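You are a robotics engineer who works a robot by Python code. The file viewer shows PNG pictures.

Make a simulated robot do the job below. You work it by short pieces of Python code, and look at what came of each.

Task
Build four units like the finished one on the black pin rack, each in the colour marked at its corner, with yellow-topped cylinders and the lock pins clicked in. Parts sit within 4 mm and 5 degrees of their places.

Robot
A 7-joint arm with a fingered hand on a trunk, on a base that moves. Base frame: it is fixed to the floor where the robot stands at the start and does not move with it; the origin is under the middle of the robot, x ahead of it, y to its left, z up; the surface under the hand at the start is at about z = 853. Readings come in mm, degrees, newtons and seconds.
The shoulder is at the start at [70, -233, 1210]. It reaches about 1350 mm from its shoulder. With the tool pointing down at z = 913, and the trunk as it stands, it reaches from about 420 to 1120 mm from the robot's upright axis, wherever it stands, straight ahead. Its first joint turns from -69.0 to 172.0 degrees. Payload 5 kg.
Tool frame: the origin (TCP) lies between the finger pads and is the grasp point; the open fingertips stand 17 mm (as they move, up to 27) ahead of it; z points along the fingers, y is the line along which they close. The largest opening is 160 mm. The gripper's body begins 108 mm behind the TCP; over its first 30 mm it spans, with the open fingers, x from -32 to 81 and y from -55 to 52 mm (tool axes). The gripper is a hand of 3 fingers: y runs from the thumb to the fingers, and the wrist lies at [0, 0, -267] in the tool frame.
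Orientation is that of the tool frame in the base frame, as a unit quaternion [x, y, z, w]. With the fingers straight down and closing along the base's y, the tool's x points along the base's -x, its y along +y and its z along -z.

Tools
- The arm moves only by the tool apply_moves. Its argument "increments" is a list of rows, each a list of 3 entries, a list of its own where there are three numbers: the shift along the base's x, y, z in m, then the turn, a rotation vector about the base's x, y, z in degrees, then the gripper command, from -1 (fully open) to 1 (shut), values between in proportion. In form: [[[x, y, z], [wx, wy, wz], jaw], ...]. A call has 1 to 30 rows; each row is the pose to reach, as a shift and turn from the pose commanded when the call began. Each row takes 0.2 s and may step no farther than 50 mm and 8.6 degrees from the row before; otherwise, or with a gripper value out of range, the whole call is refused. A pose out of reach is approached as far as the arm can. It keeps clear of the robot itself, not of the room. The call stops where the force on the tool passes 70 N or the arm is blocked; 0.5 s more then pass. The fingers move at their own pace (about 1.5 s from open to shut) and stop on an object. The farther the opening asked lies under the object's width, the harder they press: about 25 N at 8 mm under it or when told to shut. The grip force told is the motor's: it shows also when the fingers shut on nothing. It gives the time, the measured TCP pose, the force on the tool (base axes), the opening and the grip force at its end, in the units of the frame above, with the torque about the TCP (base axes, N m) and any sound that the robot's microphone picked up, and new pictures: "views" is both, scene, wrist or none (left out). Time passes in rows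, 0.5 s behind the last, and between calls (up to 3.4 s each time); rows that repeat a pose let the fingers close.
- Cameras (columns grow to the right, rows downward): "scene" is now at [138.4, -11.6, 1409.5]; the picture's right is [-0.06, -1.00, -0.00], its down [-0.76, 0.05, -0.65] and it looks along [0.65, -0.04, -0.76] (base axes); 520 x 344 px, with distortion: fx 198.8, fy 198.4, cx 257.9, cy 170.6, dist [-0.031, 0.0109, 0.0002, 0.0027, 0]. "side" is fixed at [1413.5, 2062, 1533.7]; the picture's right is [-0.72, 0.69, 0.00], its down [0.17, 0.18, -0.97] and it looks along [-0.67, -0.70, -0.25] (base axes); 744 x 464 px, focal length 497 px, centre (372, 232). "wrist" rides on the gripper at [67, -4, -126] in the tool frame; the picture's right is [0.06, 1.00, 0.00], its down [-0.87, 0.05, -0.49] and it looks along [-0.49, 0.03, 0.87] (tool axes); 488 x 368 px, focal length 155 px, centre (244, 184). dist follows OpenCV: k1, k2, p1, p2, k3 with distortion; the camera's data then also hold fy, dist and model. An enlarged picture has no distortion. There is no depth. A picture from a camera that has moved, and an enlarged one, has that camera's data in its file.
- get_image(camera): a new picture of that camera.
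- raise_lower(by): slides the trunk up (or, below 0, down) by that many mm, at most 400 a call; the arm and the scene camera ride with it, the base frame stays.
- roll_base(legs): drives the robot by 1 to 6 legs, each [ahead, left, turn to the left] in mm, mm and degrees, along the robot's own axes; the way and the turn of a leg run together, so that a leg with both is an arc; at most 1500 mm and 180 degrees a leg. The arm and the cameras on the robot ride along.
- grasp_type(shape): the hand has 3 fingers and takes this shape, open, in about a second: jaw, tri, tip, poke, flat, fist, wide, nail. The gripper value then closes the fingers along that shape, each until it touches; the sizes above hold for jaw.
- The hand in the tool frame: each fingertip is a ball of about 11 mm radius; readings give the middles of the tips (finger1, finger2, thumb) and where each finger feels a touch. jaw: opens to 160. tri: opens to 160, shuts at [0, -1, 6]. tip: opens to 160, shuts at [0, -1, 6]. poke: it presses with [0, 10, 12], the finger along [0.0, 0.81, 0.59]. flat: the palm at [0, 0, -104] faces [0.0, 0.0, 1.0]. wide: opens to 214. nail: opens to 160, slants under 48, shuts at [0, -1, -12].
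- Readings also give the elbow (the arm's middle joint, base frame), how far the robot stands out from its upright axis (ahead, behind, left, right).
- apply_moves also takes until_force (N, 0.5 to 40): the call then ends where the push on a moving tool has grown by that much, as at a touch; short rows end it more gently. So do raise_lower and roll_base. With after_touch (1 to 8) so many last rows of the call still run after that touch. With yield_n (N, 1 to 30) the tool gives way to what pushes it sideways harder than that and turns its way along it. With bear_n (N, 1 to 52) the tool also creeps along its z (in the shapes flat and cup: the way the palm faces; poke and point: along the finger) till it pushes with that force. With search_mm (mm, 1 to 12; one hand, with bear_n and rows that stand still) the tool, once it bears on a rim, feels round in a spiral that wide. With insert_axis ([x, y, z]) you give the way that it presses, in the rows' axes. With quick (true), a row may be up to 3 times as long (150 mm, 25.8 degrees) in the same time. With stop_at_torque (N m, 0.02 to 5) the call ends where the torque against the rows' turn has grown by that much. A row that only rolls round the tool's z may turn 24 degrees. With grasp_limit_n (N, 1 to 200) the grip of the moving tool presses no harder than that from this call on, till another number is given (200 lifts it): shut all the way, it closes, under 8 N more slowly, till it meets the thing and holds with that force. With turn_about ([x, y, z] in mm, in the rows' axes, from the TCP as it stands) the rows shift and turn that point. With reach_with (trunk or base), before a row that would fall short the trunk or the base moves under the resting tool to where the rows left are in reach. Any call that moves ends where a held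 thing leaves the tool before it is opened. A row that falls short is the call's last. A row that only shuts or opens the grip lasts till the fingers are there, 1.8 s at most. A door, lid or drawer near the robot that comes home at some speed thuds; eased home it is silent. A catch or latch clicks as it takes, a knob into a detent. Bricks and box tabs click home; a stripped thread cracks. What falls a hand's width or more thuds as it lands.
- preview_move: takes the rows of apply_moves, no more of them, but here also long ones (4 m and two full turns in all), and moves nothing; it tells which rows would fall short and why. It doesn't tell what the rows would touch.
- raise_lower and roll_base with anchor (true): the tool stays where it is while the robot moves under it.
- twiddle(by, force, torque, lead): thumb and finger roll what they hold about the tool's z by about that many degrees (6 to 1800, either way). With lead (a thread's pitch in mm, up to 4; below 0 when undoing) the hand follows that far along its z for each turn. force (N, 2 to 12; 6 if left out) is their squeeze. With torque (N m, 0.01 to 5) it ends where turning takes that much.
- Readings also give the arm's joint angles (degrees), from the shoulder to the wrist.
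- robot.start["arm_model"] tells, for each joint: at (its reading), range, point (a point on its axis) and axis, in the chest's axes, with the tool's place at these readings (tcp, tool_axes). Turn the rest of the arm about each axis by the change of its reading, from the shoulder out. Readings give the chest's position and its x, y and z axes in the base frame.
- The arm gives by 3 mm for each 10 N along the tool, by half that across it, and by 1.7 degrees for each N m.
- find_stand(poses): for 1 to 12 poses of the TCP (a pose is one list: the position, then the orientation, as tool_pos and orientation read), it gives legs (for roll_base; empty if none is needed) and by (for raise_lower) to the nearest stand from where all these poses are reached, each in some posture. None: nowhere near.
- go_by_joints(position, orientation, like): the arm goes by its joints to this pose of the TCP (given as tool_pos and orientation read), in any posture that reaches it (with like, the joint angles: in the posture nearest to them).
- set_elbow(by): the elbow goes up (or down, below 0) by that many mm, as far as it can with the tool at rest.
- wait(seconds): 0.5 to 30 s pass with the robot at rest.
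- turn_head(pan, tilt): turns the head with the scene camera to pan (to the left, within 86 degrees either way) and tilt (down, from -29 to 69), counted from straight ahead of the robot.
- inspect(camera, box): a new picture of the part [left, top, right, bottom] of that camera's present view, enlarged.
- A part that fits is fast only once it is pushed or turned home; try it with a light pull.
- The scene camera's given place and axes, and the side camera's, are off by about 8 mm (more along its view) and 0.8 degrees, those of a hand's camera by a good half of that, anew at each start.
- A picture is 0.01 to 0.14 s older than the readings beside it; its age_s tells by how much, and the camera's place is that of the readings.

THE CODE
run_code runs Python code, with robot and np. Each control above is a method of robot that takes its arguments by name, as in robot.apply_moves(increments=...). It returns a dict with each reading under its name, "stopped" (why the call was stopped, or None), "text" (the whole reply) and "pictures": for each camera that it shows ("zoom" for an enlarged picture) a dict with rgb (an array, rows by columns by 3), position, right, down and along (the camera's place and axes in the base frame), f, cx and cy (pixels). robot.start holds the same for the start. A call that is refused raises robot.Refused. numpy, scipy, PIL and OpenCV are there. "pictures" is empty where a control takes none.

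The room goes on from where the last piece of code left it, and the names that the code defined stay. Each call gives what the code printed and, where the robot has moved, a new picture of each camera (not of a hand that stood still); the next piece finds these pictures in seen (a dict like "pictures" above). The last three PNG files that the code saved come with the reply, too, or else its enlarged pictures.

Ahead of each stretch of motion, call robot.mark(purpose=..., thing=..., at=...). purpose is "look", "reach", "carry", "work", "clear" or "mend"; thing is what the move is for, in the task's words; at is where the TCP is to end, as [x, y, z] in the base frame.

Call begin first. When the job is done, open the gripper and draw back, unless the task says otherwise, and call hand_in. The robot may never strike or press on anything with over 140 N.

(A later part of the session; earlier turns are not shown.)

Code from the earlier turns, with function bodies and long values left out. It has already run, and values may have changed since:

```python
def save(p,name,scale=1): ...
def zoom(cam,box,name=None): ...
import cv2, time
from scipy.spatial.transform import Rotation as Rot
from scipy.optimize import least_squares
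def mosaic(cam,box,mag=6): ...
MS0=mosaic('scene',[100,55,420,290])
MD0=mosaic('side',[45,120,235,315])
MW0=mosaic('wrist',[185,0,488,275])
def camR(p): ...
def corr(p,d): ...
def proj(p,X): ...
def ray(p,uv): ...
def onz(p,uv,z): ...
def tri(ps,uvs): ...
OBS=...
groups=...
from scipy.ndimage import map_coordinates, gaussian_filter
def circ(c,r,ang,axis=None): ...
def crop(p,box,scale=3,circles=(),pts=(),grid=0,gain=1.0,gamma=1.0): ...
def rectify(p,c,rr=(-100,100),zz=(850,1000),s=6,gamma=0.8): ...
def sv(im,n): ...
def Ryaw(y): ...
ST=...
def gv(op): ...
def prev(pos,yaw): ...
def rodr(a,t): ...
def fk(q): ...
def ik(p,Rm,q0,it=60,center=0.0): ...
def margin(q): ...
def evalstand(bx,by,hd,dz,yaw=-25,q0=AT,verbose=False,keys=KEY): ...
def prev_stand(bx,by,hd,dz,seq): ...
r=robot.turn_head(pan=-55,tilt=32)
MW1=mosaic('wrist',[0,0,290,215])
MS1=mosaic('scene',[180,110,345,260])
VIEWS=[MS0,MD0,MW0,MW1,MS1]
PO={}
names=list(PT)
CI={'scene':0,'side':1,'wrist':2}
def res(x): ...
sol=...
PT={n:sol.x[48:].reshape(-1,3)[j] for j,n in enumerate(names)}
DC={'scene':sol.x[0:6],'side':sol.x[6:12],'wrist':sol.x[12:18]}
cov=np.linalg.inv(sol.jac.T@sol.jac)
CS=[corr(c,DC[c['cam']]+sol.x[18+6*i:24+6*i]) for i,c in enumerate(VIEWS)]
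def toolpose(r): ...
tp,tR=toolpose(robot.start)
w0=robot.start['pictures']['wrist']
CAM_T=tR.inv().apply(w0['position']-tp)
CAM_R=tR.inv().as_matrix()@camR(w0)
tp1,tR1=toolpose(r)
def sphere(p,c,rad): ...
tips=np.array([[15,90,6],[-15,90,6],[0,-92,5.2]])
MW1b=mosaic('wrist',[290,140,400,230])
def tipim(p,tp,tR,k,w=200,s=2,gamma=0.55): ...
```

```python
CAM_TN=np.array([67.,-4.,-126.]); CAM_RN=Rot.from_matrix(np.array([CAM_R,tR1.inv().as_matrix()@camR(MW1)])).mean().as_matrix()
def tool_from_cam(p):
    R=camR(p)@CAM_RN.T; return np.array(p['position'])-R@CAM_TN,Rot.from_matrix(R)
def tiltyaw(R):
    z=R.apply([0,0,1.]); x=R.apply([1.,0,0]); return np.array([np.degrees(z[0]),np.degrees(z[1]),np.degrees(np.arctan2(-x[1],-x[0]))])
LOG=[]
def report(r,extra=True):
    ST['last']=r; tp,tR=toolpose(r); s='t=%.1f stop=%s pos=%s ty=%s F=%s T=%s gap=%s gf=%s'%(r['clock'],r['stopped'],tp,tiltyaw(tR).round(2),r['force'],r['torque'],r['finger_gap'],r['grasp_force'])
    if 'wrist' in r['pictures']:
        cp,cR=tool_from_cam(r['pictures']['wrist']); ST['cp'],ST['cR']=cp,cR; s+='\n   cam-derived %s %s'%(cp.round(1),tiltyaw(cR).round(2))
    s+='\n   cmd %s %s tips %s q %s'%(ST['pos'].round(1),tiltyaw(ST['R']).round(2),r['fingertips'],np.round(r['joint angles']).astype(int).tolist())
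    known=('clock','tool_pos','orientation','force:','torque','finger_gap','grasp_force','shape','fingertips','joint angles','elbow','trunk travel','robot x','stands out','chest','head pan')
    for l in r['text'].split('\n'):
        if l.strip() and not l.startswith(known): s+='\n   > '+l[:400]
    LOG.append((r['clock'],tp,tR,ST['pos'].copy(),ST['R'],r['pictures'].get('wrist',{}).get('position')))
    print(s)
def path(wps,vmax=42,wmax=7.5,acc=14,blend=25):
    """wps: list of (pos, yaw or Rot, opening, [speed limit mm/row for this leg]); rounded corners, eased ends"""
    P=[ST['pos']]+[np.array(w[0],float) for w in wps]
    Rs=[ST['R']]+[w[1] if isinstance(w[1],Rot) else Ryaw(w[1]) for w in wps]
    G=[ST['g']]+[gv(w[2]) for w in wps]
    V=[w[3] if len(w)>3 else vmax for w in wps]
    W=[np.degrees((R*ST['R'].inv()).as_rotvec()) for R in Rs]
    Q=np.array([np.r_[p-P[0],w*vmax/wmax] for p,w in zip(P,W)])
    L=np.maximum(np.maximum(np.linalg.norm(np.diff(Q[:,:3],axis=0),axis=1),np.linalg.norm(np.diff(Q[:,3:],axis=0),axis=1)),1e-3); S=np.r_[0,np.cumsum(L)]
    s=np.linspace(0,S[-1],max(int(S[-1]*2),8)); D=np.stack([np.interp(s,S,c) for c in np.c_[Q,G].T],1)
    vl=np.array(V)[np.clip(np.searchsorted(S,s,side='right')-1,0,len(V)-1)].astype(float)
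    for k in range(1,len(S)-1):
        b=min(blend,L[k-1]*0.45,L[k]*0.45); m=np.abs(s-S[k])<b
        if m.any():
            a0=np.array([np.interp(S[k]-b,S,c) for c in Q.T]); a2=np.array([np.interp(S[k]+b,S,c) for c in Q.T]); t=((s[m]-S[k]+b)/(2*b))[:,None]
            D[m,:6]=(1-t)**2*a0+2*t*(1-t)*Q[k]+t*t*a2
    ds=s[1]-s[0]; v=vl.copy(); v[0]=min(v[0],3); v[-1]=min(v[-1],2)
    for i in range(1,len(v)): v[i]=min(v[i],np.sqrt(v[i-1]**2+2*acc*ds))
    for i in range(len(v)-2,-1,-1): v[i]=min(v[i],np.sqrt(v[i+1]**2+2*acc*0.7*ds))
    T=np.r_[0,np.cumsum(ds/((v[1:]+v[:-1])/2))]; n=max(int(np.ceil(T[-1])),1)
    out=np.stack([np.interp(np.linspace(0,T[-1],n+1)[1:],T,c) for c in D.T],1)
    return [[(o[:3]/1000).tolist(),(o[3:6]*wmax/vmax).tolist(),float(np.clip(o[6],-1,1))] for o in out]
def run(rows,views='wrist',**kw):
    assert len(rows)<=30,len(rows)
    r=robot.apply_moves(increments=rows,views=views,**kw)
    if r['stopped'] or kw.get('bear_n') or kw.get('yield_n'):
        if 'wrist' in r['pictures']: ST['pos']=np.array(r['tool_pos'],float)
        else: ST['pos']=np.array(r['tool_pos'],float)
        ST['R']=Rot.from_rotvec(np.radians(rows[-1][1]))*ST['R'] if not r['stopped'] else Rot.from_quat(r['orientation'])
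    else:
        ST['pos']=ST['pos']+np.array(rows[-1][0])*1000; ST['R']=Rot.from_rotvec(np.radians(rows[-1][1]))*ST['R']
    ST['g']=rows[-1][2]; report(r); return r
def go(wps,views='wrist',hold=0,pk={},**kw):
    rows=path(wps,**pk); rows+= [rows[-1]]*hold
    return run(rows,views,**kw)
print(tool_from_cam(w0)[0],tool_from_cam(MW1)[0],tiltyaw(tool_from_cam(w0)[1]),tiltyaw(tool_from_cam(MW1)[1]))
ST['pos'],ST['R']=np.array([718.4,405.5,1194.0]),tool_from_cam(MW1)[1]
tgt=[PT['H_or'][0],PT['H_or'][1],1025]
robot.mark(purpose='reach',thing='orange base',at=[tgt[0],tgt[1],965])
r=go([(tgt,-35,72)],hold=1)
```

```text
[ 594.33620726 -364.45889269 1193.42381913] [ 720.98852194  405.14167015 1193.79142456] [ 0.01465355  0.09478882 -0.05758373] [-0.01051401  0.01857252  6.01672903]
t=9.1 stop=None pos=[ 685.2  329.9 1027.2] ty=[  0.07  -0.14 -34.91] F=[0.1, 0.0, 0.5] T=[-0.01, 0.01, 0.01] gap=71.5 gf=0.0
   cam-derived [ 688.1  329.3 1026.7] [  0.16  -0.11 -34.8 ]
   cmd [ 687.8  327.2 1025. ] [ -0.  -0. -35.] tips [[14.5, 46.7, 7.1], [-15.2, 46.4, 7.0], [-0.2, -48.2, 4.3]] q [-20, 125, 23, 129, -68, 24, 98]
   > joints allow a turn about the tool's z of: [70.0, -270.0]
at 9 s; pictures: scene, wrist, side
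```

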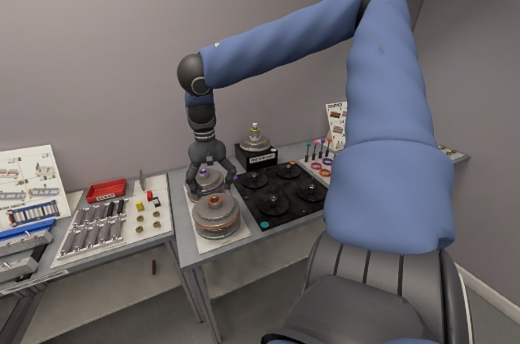

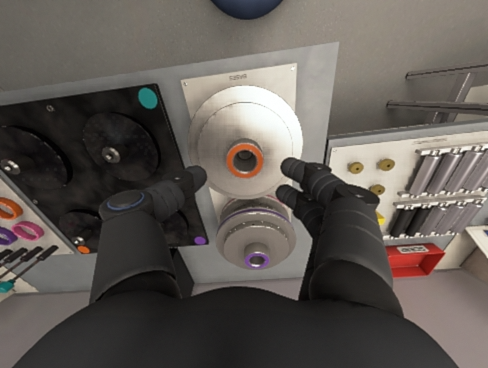

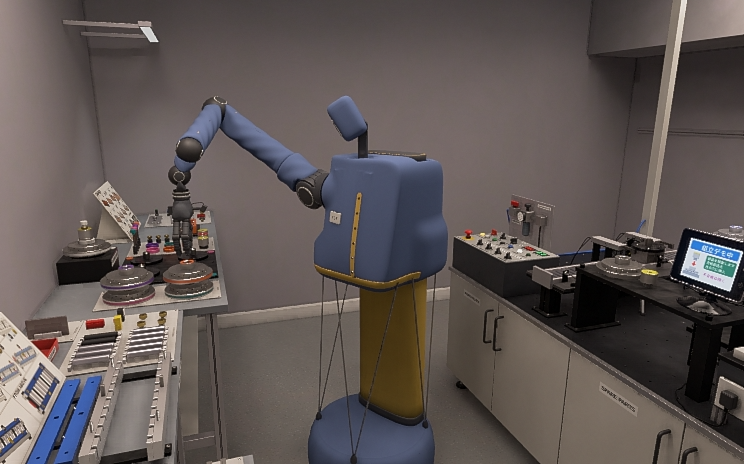

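```python
MW2=mosaic('wrist',[0,55,340,280])
r2=robot.get_image(camera='wrist'); print(r2['text'][:600]); print(tool_from_cam(MW2)[0],tiltyaw(tool_from_cam(MW2)[1]))
VIEWS.append(MW2)
def edges(p,c,rad,srch=6,ang=None,axis=None,sig=1.0,mode=None):
    if ang is None: ang=np.arange(0,360,6.)
    uv=proj(p,circ(c,rad,ang,axis)); t=proj(p,circ(c,rad,ang+0.5,axis))-uv; o=proj(p,circ(c,rad+0.1,ang,axis))-uv
    n=np.stack([t[:,1],-t[:,0]],1); n/=np.linalg.norm(n,axis=1)[:,None]; n*=np.sign((n*o).sum(1))[:,None]
    if 'sm' not in p: p['sm']=cv2.GaussianBlur(p['rgb'],(0,0),0.7)
    s=np.arange(-srch-3,srch+3.01,0.25); U=uv[:,None,:]+n[:,None,:]*s[None,:,None]
    H,W=p['rgb'].shape[:2]; ok=(U[...,0].min(1)>2)&(U[...,0].max(1)<W-2)&(U[...,1].min(1)>2)&(U[...,1].max(1)<H-2)
    I=np.stack([map_coordinates(p['sm'][...,k],[U[...,1]-0.5,U[...,0]-0.5],order=1,output=np.float32,mode='nearest') for k in range(3)],-1)
    if mode in('sat_in','sat_out'):
        ch=I.max(-1)-I.min(-1); g=gaussian_filter(ch,(0,sig*4),order=(0,1))*4*(-1 if mode=='sat_in' else 1)
    elif mode in('dark_in','dark_out'):
        g=gaussian_filter(I.mean(-1),(0,sig*4),order=(0,1))*4*(1 if mode=='dark_in' else -1)
    else: g=np.linalg.norm(gaussian_filter(I,(0,sig*4,0),order=(0,1,0)),axis=-1)*4
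    g[:,:12]=0; g[:,-12:]=0; k=g.argmax(1); gm=g.max(1); ok&=(k>12)&(k<len(s)-13)&(gm>3)
    if ok.sum(): ok&=gm>0.3*np.median(gm[ok])
    return (uv+n*s[k][:,None])[ok]
def backp(p,uv,z):
    d=np.array(p['along'])+np.outer((uv[:,0]-p['cx'])/p['f'],p['right'])+np.outer((uv[:,1]-p['cy'])/p['f'],p['down'])
    return p['position']+d*((z-p['position'][2])/d[:,2])[:,None]
def cres(p,uv,c,rad):
    X=backp(p,uv,c[2]); d=X[:,:2]-c[:2]; a=np.degrees(np.arctan2(d[:,1],d[:,0]))
    q=proj(p,circ(c,rad,a)); t=proj(p,circ(c,rad,a+0.5))-q; t/=np.linalg.norm(t,axis=1)[:,None]
    e=uv-q; return e[:,0]*t[:,1]-e[:,1]*t[:,0]
c2=corr(MW2,DC['wrist'])
RAD={'dot':15.,'hub_o':23.8,'hub_i':16.6,'cyl_o':24.5,'cyl_i':7.3,'rp':11.,'ring_o':30.,'bush_o':12.}
cc=[(PT[n],15) for n in PT if n.startswith('dot')]+[(PT[n],r_) for n in ('H_or','H_pu') for r_ in (23.8,16.6)]+[(PT[n],r_) for n in PT if n.startswith('rp') for r_ in (11,6)]
sv(crop(c2,[0,0,3000,3000],1,circles=cc,gamma=0.7),'a.png')
```

```text
taken
[ 688.14824378  329.30982476 1026.72507581] [  0.15971088  -0.10597177 -34.80413317]
at 9 s; pictures: none, as the robot has not moved
```

View /workdir/runs/start0/a.png

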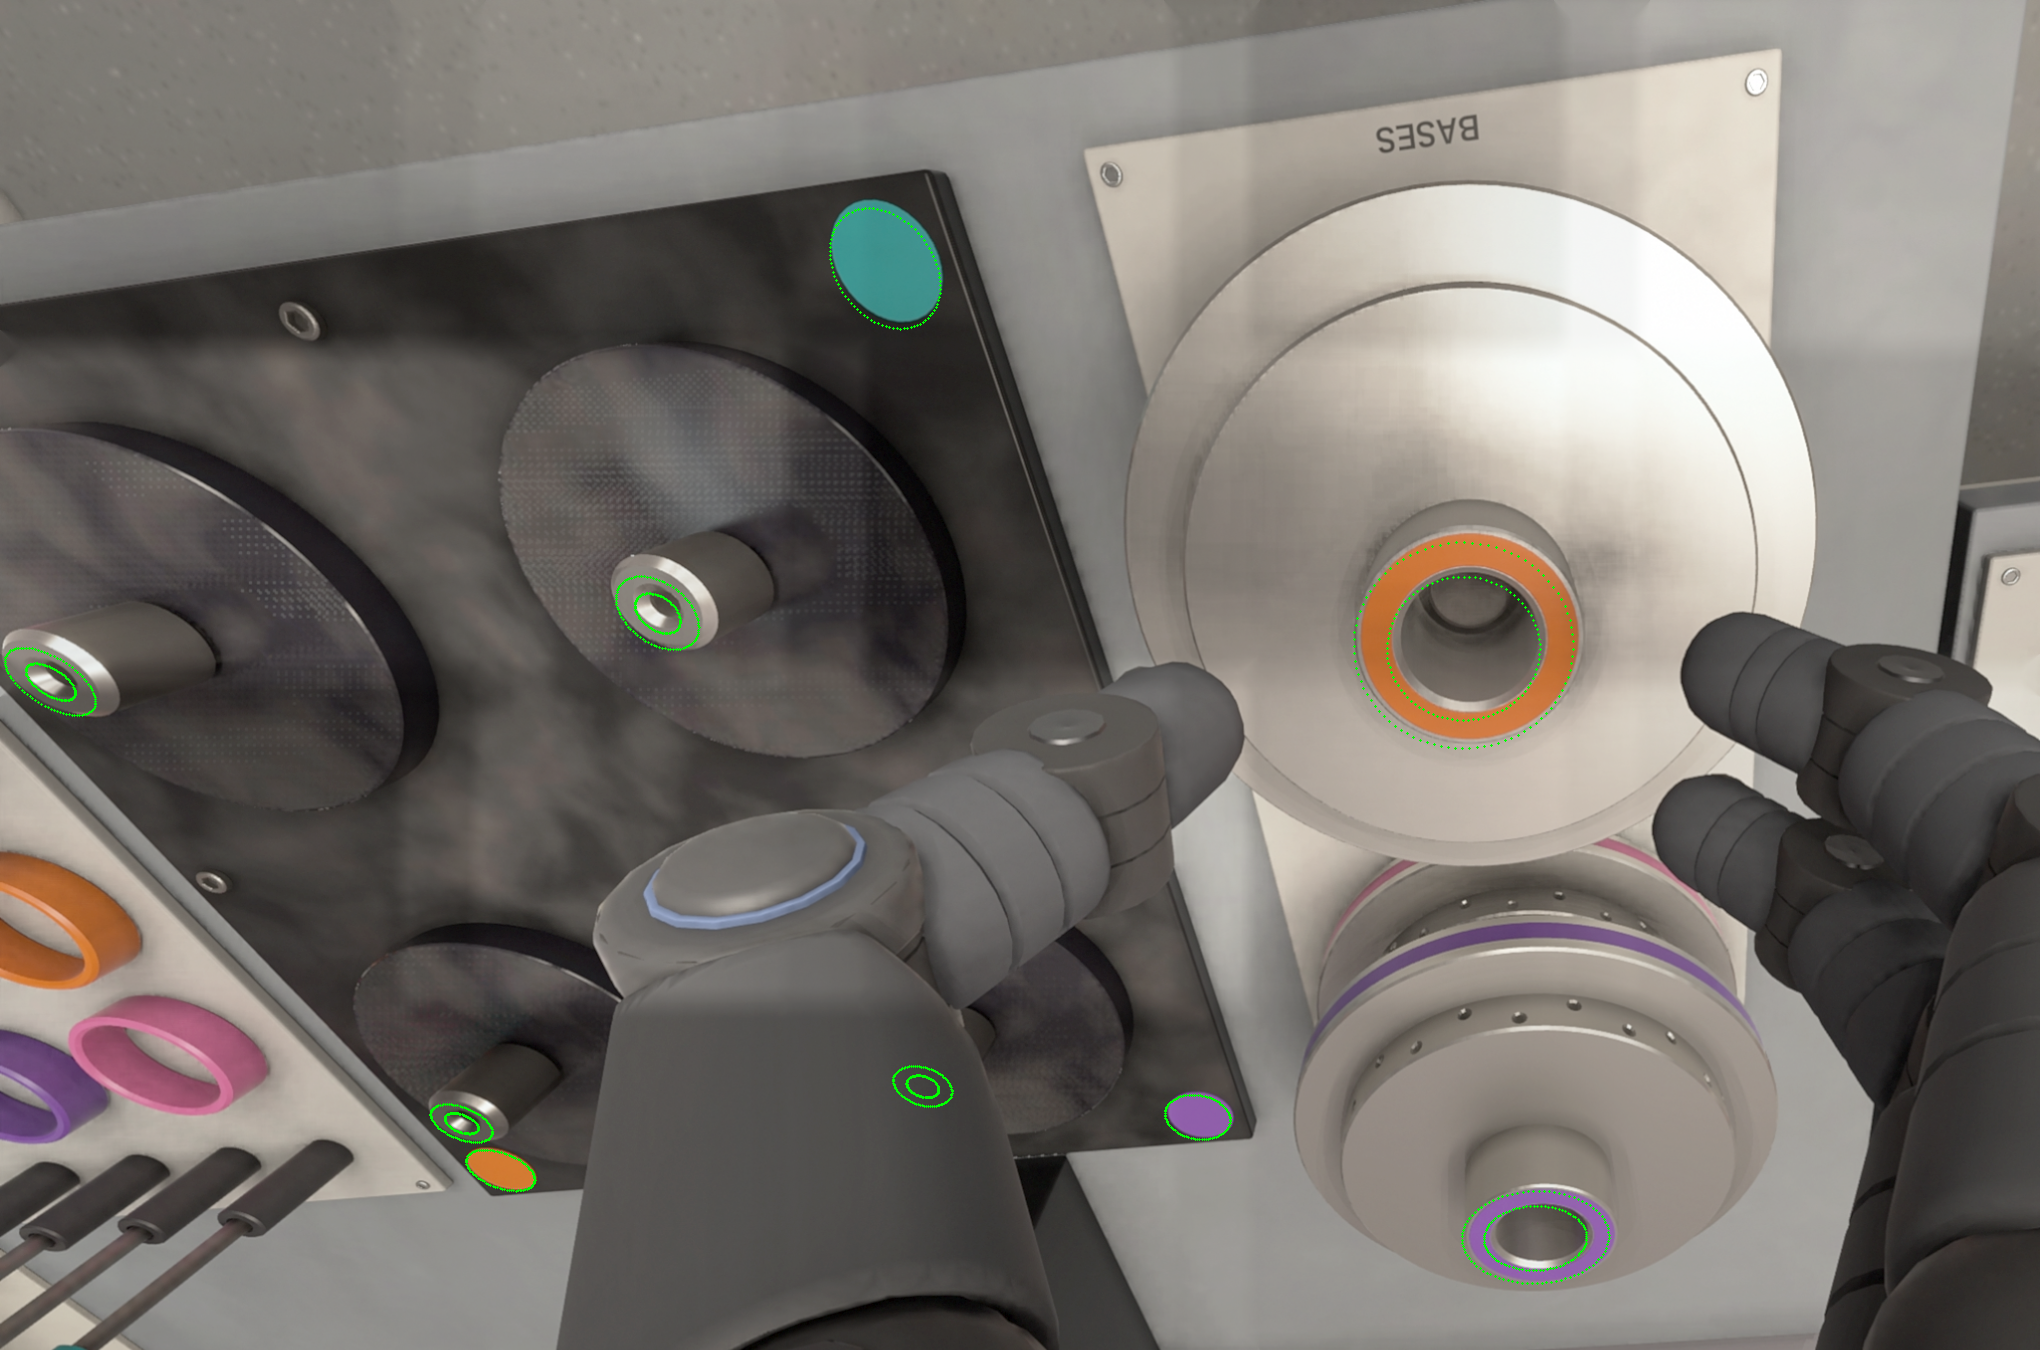

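```python
for n,uv in {'rp_te':(659,608),'rp_pi':(52,678),'rp_or':(464,1121),'rs_f':(299,320),'rs_r':(212,882),'bs_fr':(1111,173),'bs_fl':(1756,81),'ts_bl':(422,1184)}.items(): PO[(5,n)]=np.array(uv)+0.5
CIRC={}
for n in PT:
    if n.startswith('dot') and n!='dot_fin': CIRC[n]=[('dot','sat_in')]
    if n.startswith('H_'): CIRC[n]=[('hub_o','sat_in'),('hub_i','sat_out')]
    if n[0] in 'YR' and n[1].isdigit(): CIRC[n]=[('cyl_o','sat_in'),('cyl_i','sat_out')]
EO={}
def grab(i,c,ns,srch):
    for n in ns:
        for rk,mode in CIRC[n]:
            uv=edges(c,PT[n],RAD[rk],srch,mode=mode)
            if len(uv)>=25: EO[(i,n,rk)]=uv
            elif (i,n,rk) in EO: del EO[(i,n,rk)]
VIS={0:list(CIRC),1:['H_or','H_pu','Y1','Y2','Y3','Y4','dot_or','dot_pi'],2:['dot_or','dot_pi','dot_te','H_pu','Y1','Y2','Y3','R1'],3:['dot_te','dot_pu','H_or','H_pu'],4:['dot_te','dot_pu','dot_or','H_or','H_pu'],5:['dot_te','dot_pu','dot_or','H_or','H_pu']}
DV=np.zeros((len(VIEWS),6)); RK=['dot','hub_o','hub_i','cyl_o','cyl_i']
def cams(): return [corr(c,DC[c['cam']]+DV[i]) for i,c in enumerate(VIEWS)]
def bundle(pv=(.5,.08)):
    global DV,PT,DC,sol
    names=[n for n in PT]; nv=len(VIEWS); ix={n:j for j,n in enumerate(names)}
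    eo={(i,n) for i,n,_ in EO}
    X0=np.array([PT[n] for n in names])
    def res(x):
        dv=x[18:18+6*nv].reshape(nv,6); rr=dict(zip(RK,x[18+6*nv:][:len(RK)])); X=x[18+6*nv+len(RK):].reshape(-1,3)
        cs=[corr(c,x[6*CI[c['cam']]:][:6]+dv[i]) for i,c in enumerate(VIEWS)]; r=[]
        for (i,n),uv in PO.items():
            if (i,n) not in eo: r.append((proj(cs[i],X[ix[n]])[0]-uv)/0.9)
        for (i,n,rk),uv in EO.items(): r.append(cres(cs[i],uv[::2],X[ix[n]],rr[rk])/1.5)
        for i,s in enumerate([1,1,0.6]): r+=[x[6*i:6*i+3]/(np.array([5,5,10])*s),x[6*i+3:6*i+6]/(0.5*s)]
        r.append((dv/np.repeat(pv,3)).ravel()); r.append((X-X0).ravel()/100)
        for g in groups:
            z=np.array([X[ix[n],2] for n in g]); r.append((z-z.mean())/0.1)
        return np.concatenate(r)
    sol=least_squares(res,np.r_[DC['scene'],DC['side'],DC['wrist'],DV.ravel(),[RAD[k] for k in RK],X0.ravel()],loss='soft_l1',max_nfev=12,x_scale='jac')
    x=sol.x; DC={'scene':x[0:6],'side':x[6:12],'wrist':x[12:18]}; DV=x[18:18+6*nv].reshape(nv,6)
    RAD.update(zip(RK,x[18+6*nv:][:len(RK)])); PT={n:x[18+6*nv+len(RK):].reshape(-1,3)[j] for j,n in enumerate(names)}
    np.set_printoptions(suppress=True,linewidth=200)
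    print(x[:18+6*nv].reshape(-1,6).round(2),np.sqrt(np.mean(sol.fun**2)),{k:round(RAD[k],2) for k in RK})
    cov=np.linalg.inv(sol.jac.T@sol.jac); print('sd',np.sqrt(np.diag(cov))[:18].round(2))
t0=time.time()
for srch in (12,4):
    cs=cams()
    for i in VIS: grab(i,cs[i],VIS[i],srch if i==5 else 4)
    bundle()
print(time.time()-t0)
print({n:PT[n].round(1).tolist() for n in PT})
```

```text
[[ -6.54   1.01   0.05  -0.06   0.06   0.63]
 [  2.38   3.81  -4.25   0.28   0.11  -0.35]
 [ -0.73  -2.46 -10.17   0.28  -0.38  -0.02]
 [ -0.03  -0.22  -0.02  -0.01   0.01  -0.01]
 [  0.06   0.02  -0.02   0.    -0.    -0.01]
 [  0.09  -0.03  -0.29   0.    -0.    -0.07]
 [  0.25  -0.46  -0.2    0.03   0.06   0.02]
 [ -0.06   0.14   0.    -0.02  -0.02   0.02]
 [ -0.49   1.42   1.37   0.    -0.09   0.07]] 0.3279854728325117 {'dot': np.float64(15.06), 'hub_o': np.float64(23.35), 'hub_i': np.float64(16.8), 'cyl_o': np.float64(24.57), 'cyl_i': np.float64(7.57)}
sd [1.69 2.59 2.54 0.07 0.08 0.08 2.57 3.19 3.56 0.08 0.1  0.09 1.43 2.2  2.83 0.06 0.07 0.08]
[[ -6.9    0.74  -0.12  -0.08   0.05   0.62]
 [  3.22   3.92  -5.52   0.28   0.1   -0.35]
 [ -0.43  -1.99 -10.11   0.3   -0.37  -0.02]
 [ -0.01  -0.26   0.09   0.     0.02  -0.01]
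 [  0.03   0.03  -0.01   0.    -0.    -0.01]
 [  0.03  -0.05  -0.33  -0.01  -0.01  -0.08]
 [  0.31  -0.45  -0.23   0.03   0.07   0.01]
 [ -0.06   0.25  -0.1   -0.01  -0.02   0.02]
 [ -0.28   1.06   1.17   0.01  -0.09   0.05]] 0.3169260847641933 {'dot': np.float64(15.06), 'hub_o': np.float64(23.35), 'hub_i': np.float64(16.8), 'cyl_o': np.float64(24.58), 'cyl_i': np.float64(7.57)}
sd [1.65 2.47 2.48 0.07 0.09 0.08 2.6  3.1  3.48 0.08 0.1  0.09 1.36 2.03 2.75 0.06 0.07 0.08]
54.51008987426758
{'dot_or': [711.6, -238.8, 860.7], 'dot_te': [541.6, 224.9, 860.7], 'dot_pi': [394.9, -91.9, 860.7], 'rs_l': [702.3, 156.5, 862.4], 'rs_r': [551.0, -170.0, 862.7], 'rs_f': [463.0, 68.7, 862.5], 'rp_pu': [755.1, 39.8, 904.4], 'rp_or': [673.9, -135.7, 904.4], 'rp_te': [579.7, 121.5, 904.4], 'rp_pi': [497.9, -54.1, 904.4], 'ts_bl': [699.3, -296.4, 854.7], 'ts_br': [600.4, -510.5, 854.7], 'ts_fl': [358.4, -137.9, 854.7], 'ts_fr': [258.9, -352.0, 854.7], 'Y1': [449.6, -222.4, 907.4], 'Y2': [416.0, -295.0, 907.4], 'R1': [382.3, -367.6, 907.4], 'Y3': [381.6, -190.9, 907.5], 'R2': [347.9, -263.5, 907.4], 'Y4': [314.2, -336.1, 907.4], 'B1': [543.6, -447.8, 891.8], 'B2': [507.3, -430.7, 891.8], 'B3': [470.9, -414.4, 891.8], 'B4': [434.3, -397.3, 891.8], 'P_te': [662.4, -309.8, 971.6], 'P_pi': [641.5, -355.4, 971.7], 'P_pu': [620.4, -400.4, 971.7], 'P_or': [599.1, -445.4, 971.7], 'H_or': [688.2, 328.2, 970.6], 'H_pu': [874.2, 242.0, 970.6], 'bs_fl': [631.7, 451.4, 854.7], 'bs_fr': [557.7, 291.7, 854.7], 'bs_br': [925.8, 120.3, 854.7], 'dot_fin': [799.8, -171.0, 940.7], 'R_pi': [588.6, -290.1, 868.9], 'R_pu': [559.7, -375.4, 868.9], 'R_or': [521.4, -255.5, 868.9], 'R_te': [488.1, -327.8, 868.9], 'F_top': [900.1, -133.6, 1077.5], 'dot_pu': [858.4, 78.0, 860.7], 'rs_b': [789.9, -82.5, 862.8]}
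at 9 s; pictures: none, as the robot has not moved
```

```python
CR_T=CAM_RN@Rot.from_rotvec(np.radians(DC['wrist'][3:])).as_matrix()
CT_T=CAM_TN+CAM_RN@DC['wrist'][:3]; print(CT_T)
def intool(p,ct=None):
    q=dict(p); q['position']=np.array(CT_T if ct is None else ct); q['right'],q['down'],q['along']=CR_T.T; return q
def sil(p,c,rad,arc,srch=25):
    d=c-p['position']; D=np.linalg.norm(d); d=d/D
    a=p['right']-d*(p['right']@d); a/=np.linalg.norm(a); b=np.cross(d,a)
    return edges(p,c-d*rad*rad/D,rad*np.sqrt(1-(rad/D)**2),srch,ang=np.arange(arc[0],arc[1],4.),axis=np.array([a,b,d]).T,mode='dark_in')
q=intool(MW2); tp_=np.array([[15,46.6,7],[-15,46.6,7],[0,-48.2,4.5]])
E=[sil(q,tp_[0],10.5,(130,285)),sil(q,tp_[1],10.5,(130,280)),sil(q,tp_[2],10.5,(-110,50))]
q1=intool(MW1); q1b=intool(MW1b); tp1_=np.array([[15,90,6],[0,-92,5.2]])
E1=[sil(q1b,tp1_[0],10.5,(170,280)),sil(q1,tp1_[1],10.5,(-110,10))]
def sres(p,uv,c,rad):
    d=np.array([ray(p,u) for u in uv]); v=c-p['position']; return np.linalg.norm(np.cross(d,v),axis=1)-rad
def f(x):
    return np.concatenate([sres(intool(MW2,x[:3]),E[k],tp_[k],x[3+k//2]) for k in range(3)]+[sres(intool(MW1b,x[:3]),E1[0],tp1_[0],x[3]),sres(intool(MW1,x[:3]),E1[1],tp1_[1],x[4])])
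s_=least_squares(f,np.r_[CT_T,10.5,11],loss='soft_l1',f_scale=0.2); print(s_.x,np.std(s_.fun),[len(e) for e in E+E1])
qq=intool(MW2,s_.x[:3])
sv(crop(qq,[1050,550,1900,950],2,pts=np.vstack(E+[sphere(qq,tp_[k],s_.x[3+k//2]) for k in range(3)]),gamma=0.7),'a.png')
def fitc(p,c0,rads,fixz=False,srchs=(14,5,3),ang=None,ret=False):
    "fit the centre of concentric level circles [(radius,mode,dz)]"
    c=np.array(c0,float)
    for s in srchs:
        Es=[edges(p,c+[0,0,r_[2] if len(r_)>2 else 0],r_[0],s,mode=r_[1],ang=(r_[3] if len(r_)>3 else ang)) for r_ in rads]
        def f(x):
            cc=np.r_[x[:2],c[2]] if fixz else x
            return np.concatenate([cres(p,e,cc+[0,0,r_[2] if len(r_)>2 else 0],r_[0]) for e,r_ in zip(Es,rads) if len(e)])
        so=least_squares(f,c[:2] if fixz else c,loss='cauchy',f_scale=1.0); c=np.r_[so.x[:2],c[2]] if fixz else so.x
    q=(np.median(np.abs(so.fun)).round(2),[len(e) for e in Es])
    return (c,q,Es) if ret else (c,q)
HUB=[(RAD['hub_o'],'sat_in'),(RAD['hub_i'],'sat_out')]
print(fitc(intool(MW2,s_.x[:3]),[0,0,56],HUB,srchs=(20,8,4)))
```

```text
[  73.65423897   -4.84498427 -133.83428739]
[  72.40347592   -2.27366122 -134.58467571   10.43765778   12.0345065 ] 0.24686808730065402 [39, 38, 40, 28, 30]
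(array([-0.14835143,  2.17458811, 54.72680471]), (np.float64(0.24), [60, 60]))
at 9 s; pictures: a.png
```

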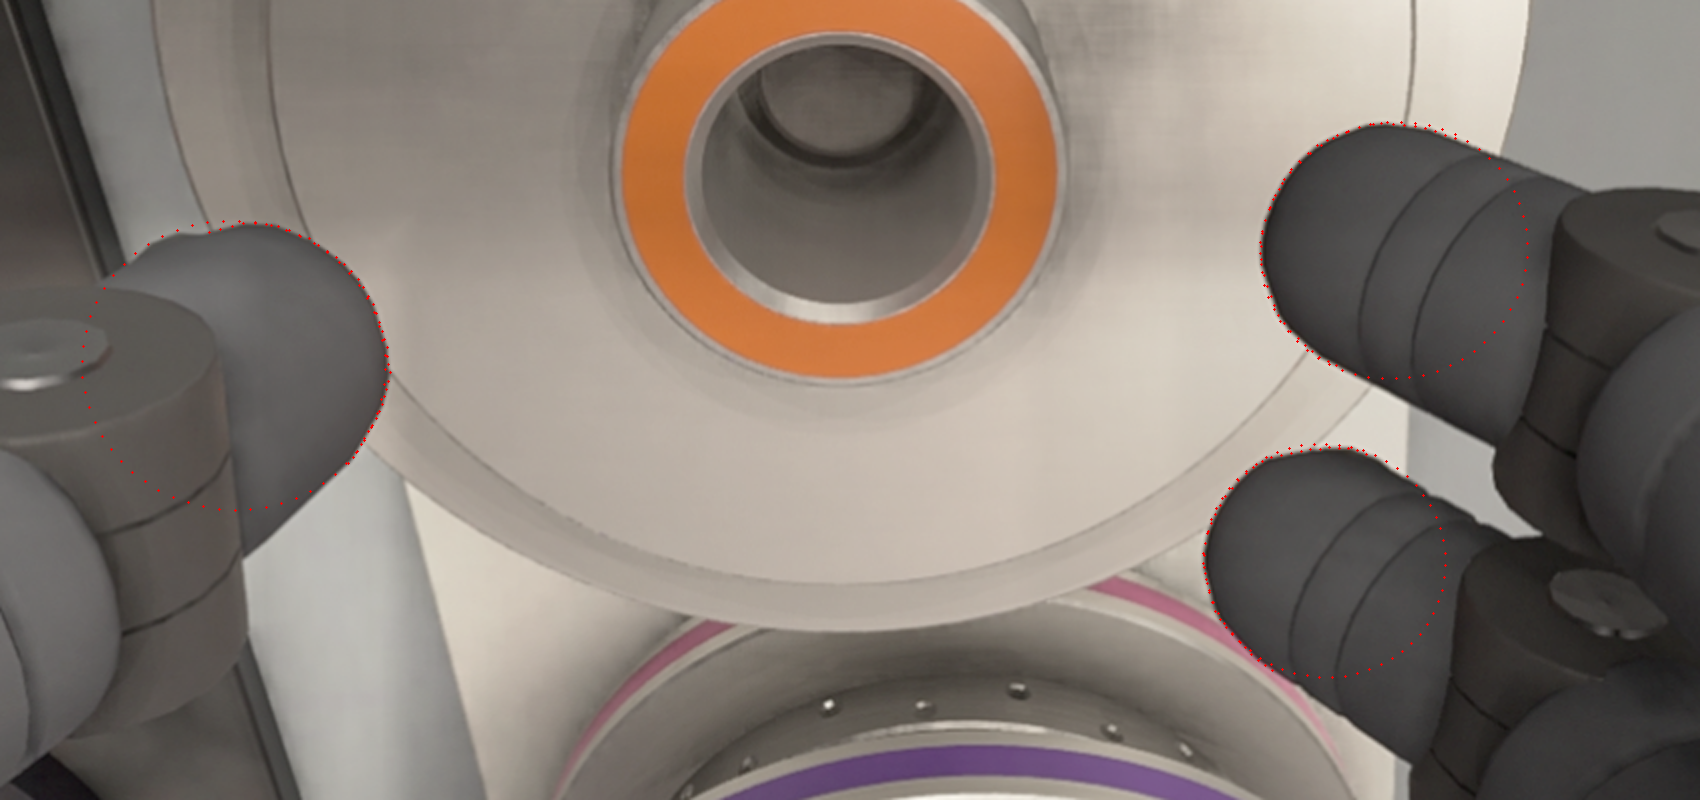

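```python
CT_T=s_.x[:3].copy()
def shift(obj_tool,want,R=None):
    R=ST['R'] if R is None else R
    return R.apply(np.array(obj_tool)-np.array(want))
def chain(*parts):
    "join paths and grip rows into one call; parts: list of waypoints, or ('grip',opening)"
    p0,R0_,g0=ST['pos'].copy(),ST['R'],ST['g']; rows=[]
    for part in parts:
        if part[0]=='grip':
            base=rows[-1] if rows else [[0,0,0],[0,0,0],g0]
            rows.append([base[0],base[1],gv(part[1])]); ST['g']=gv(part[1])
        elif part[0]=='hold': rows+=[rows[-1] if rows else [[0,0,0],[0,0,0],g0]]*part[1]
        else:
            rs=path(part); dp=(ST['pos']-p0)/1000; dR=ST['R']*R0_.inv()
            for d,w,g in rs: rows.append([(dp+d).tolist(),np.degrees((Rot.from_rotvec(np.radians(w))*dR).as_rotvec()).tolist(),g])
            ST['pos']=ST['pos']+np.array(rs[-1][0])*1000; ST['R']=Rot.from_rotvec(np.radians(rs[-1][1]))*ST['R']; ST['g']=rs[-1][2]
    ST['pos'],ST['R'],ST['g']=p0,R0_,g0
    return rows
g=ST['pos']+shift([-0.15,2.17,54.7],[0,1.65,-2.5]); print(g)
robot.mark(purpose='reach',thing='orange base',at=g.tolist())
r=run(chain([(g,-35,68,20)],('hold',1),('grip',0)))
G1=zoom('wrist',[200,140,281,201]); G1m=mosaic('wrist',[170,110,325,235]); save(G1m,'a.png')
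print(fitc(intool(G1m),[0,1.6,-2.5],HUB,srchs=(25,8,4)))
```

```text
[688.20783682 327.53313193 967.8       ]
t=11.9 stop=None pos=[687.  328.  970.4] ty=[  0.11  -0.03 -35.02] F=[-1.1, -0.6, -0.7] T=[0.06, -0.02, -0.04] gap=39.6 gf=25.0
   cam-derived [689.6 329.1 970. ] [  0.05  -0.09 -34.85]
   cmd [688.2 327.5 967.8] [ -0.   0. -35.] tips [[14.7, 32.6, 6.9], [-14.8, 30.6, 6.2], [0.3, -30.8, 5.1]] q [-25, 124, 22, 130, -64, 19, 99]
   > mean force: [0.17, -0.03, 0.14]
   > touch: [[12.9, 23.9, 6.8], [-12.7, 24.2, 5.3], [-0.3, -22.7, 4.4]]
   > joints allow a turn about the tool's z of: [70.0, -270.0]
(array([ 1.13618469,  2.16529479, -2.00204791]), (np.float64(0.25), [60, 60]))
at 12 s; pictures: scene, wrist, side, a.png
```

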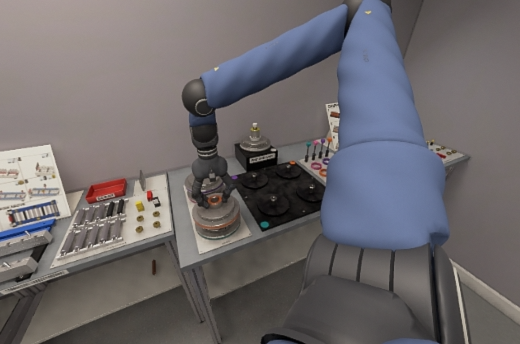

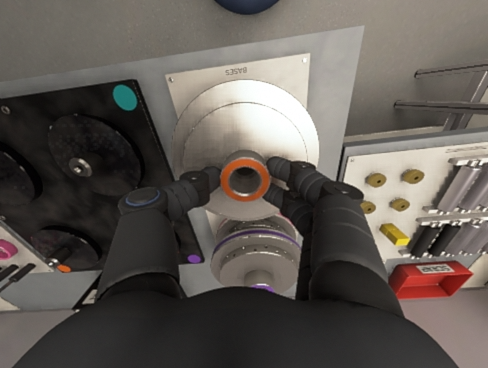

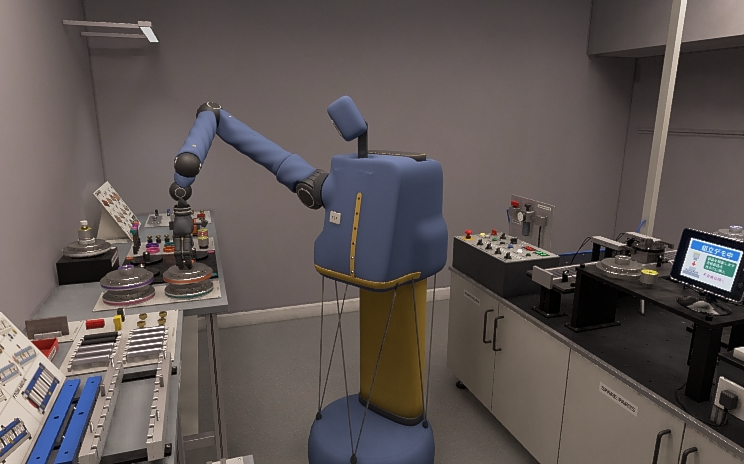

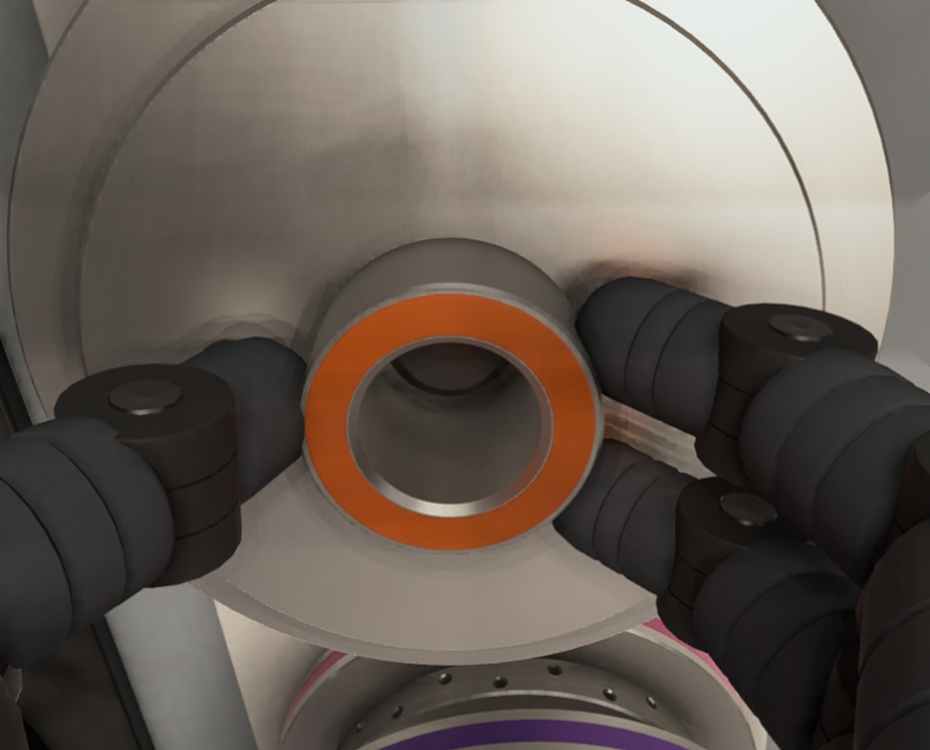

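```python
robot.mark(purpose='carry',thing='orange base',at=[674,-136,932])
r=go([(ST['pos']+[0,0,55],-35,0,18)],hold=1)
def wm(box=[170,110,325,235]): return mosaic('wrist',box)
G2=wm([150,60,340,235]); save(G2,'a.png')
print(fitc(intool(G2),[0,1.6,-2.5],HUB,srchs=(25,8,4)))
for nm,p in (('before',G1m),('now',G2)):
    print(nm,fitc(intool(p),[1,2,21],[(67.,'dark_in')],fixz=True,srchs=(15,8,4)))
```

```text
t=13.2 stop=stopped in row 5: the held thing left the tool; the commanded pose is now the measured one pos=[ 687.5  330.1 1003.1] ty=[ -0.36  -0.01 -35.02] F=[0.8, -1.1, 0.5] T=[0.03, 0.05, -0.02] gap=11.6 gf=24.6
   cam-derived [ 689.8  328.8 1004.2] [ -0.29   0.05 -34.81]
   cmd [ 687.5  330.1 1003.1] [ -0.36  -0.01 -35.02] tips [[15.4, 8.3, 1.6], [-15.6, 7.6, 1.5], [0.2, -2.8, -1.8]] q [-22, 125, 23, 129, -67, 22, 98]
   > joints allow a turn about the tool's z of: [70.0, -270.0]
   > stopped in row 5: the held thing left the tool; the commanded pose is now the measured one
(array([  6.40812844,  -3.80502765, -17.83384411]), (np.float64(0.19), [3, 1]))
before (array([ 1.91258741,  2.31856002, 21.        ]), (np.float64(0.13), [9]))
now (array([ 1.10532113,  2.21788397, 21.        ]), (np.float64(0.34), [6]))
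at 14 s; pictures: scene, wrist, side, a.png
```

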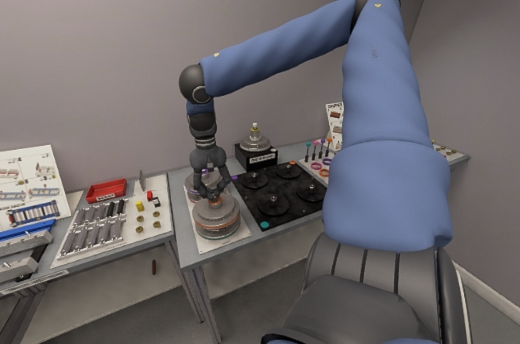

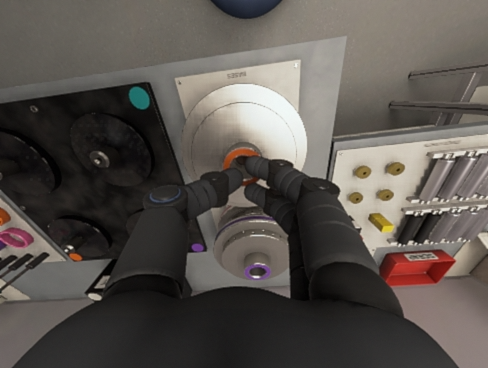

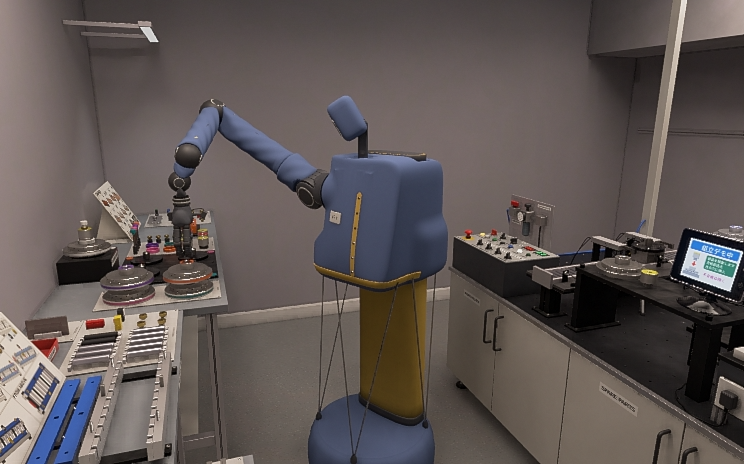

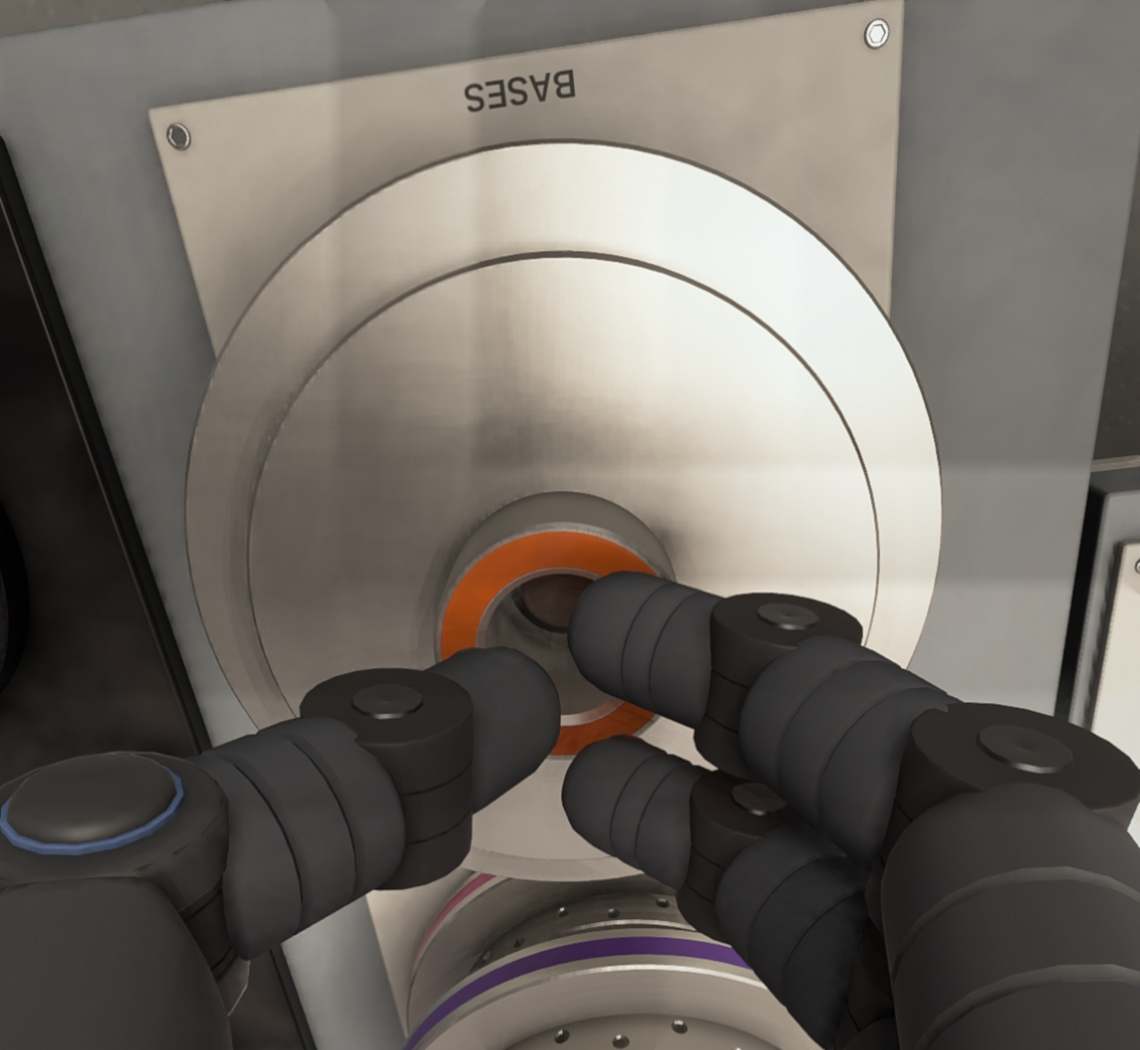

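```python
a=mosaic('scene',[170,125,256,240]); b=mosaic('side',[140,170,230,305])
save(a,'a.png',2); save(b,'b.png',1.5)
print(fitc(intool(G2),[0,2,33],[(RAD['hub_o'],'sat_in',0,np.arange(-110,20,4.)),(RAD['hub_i'],'sat_out',0,np.arange(-110,20,4.))],srchs=(12,6,4)))
```

```text
(array([ 0.9369286 ,  0.67841592, 30.93796179]), (np.float64(0.24), [30, 28]))
at 14 s; pictures: a.png, b.png
```

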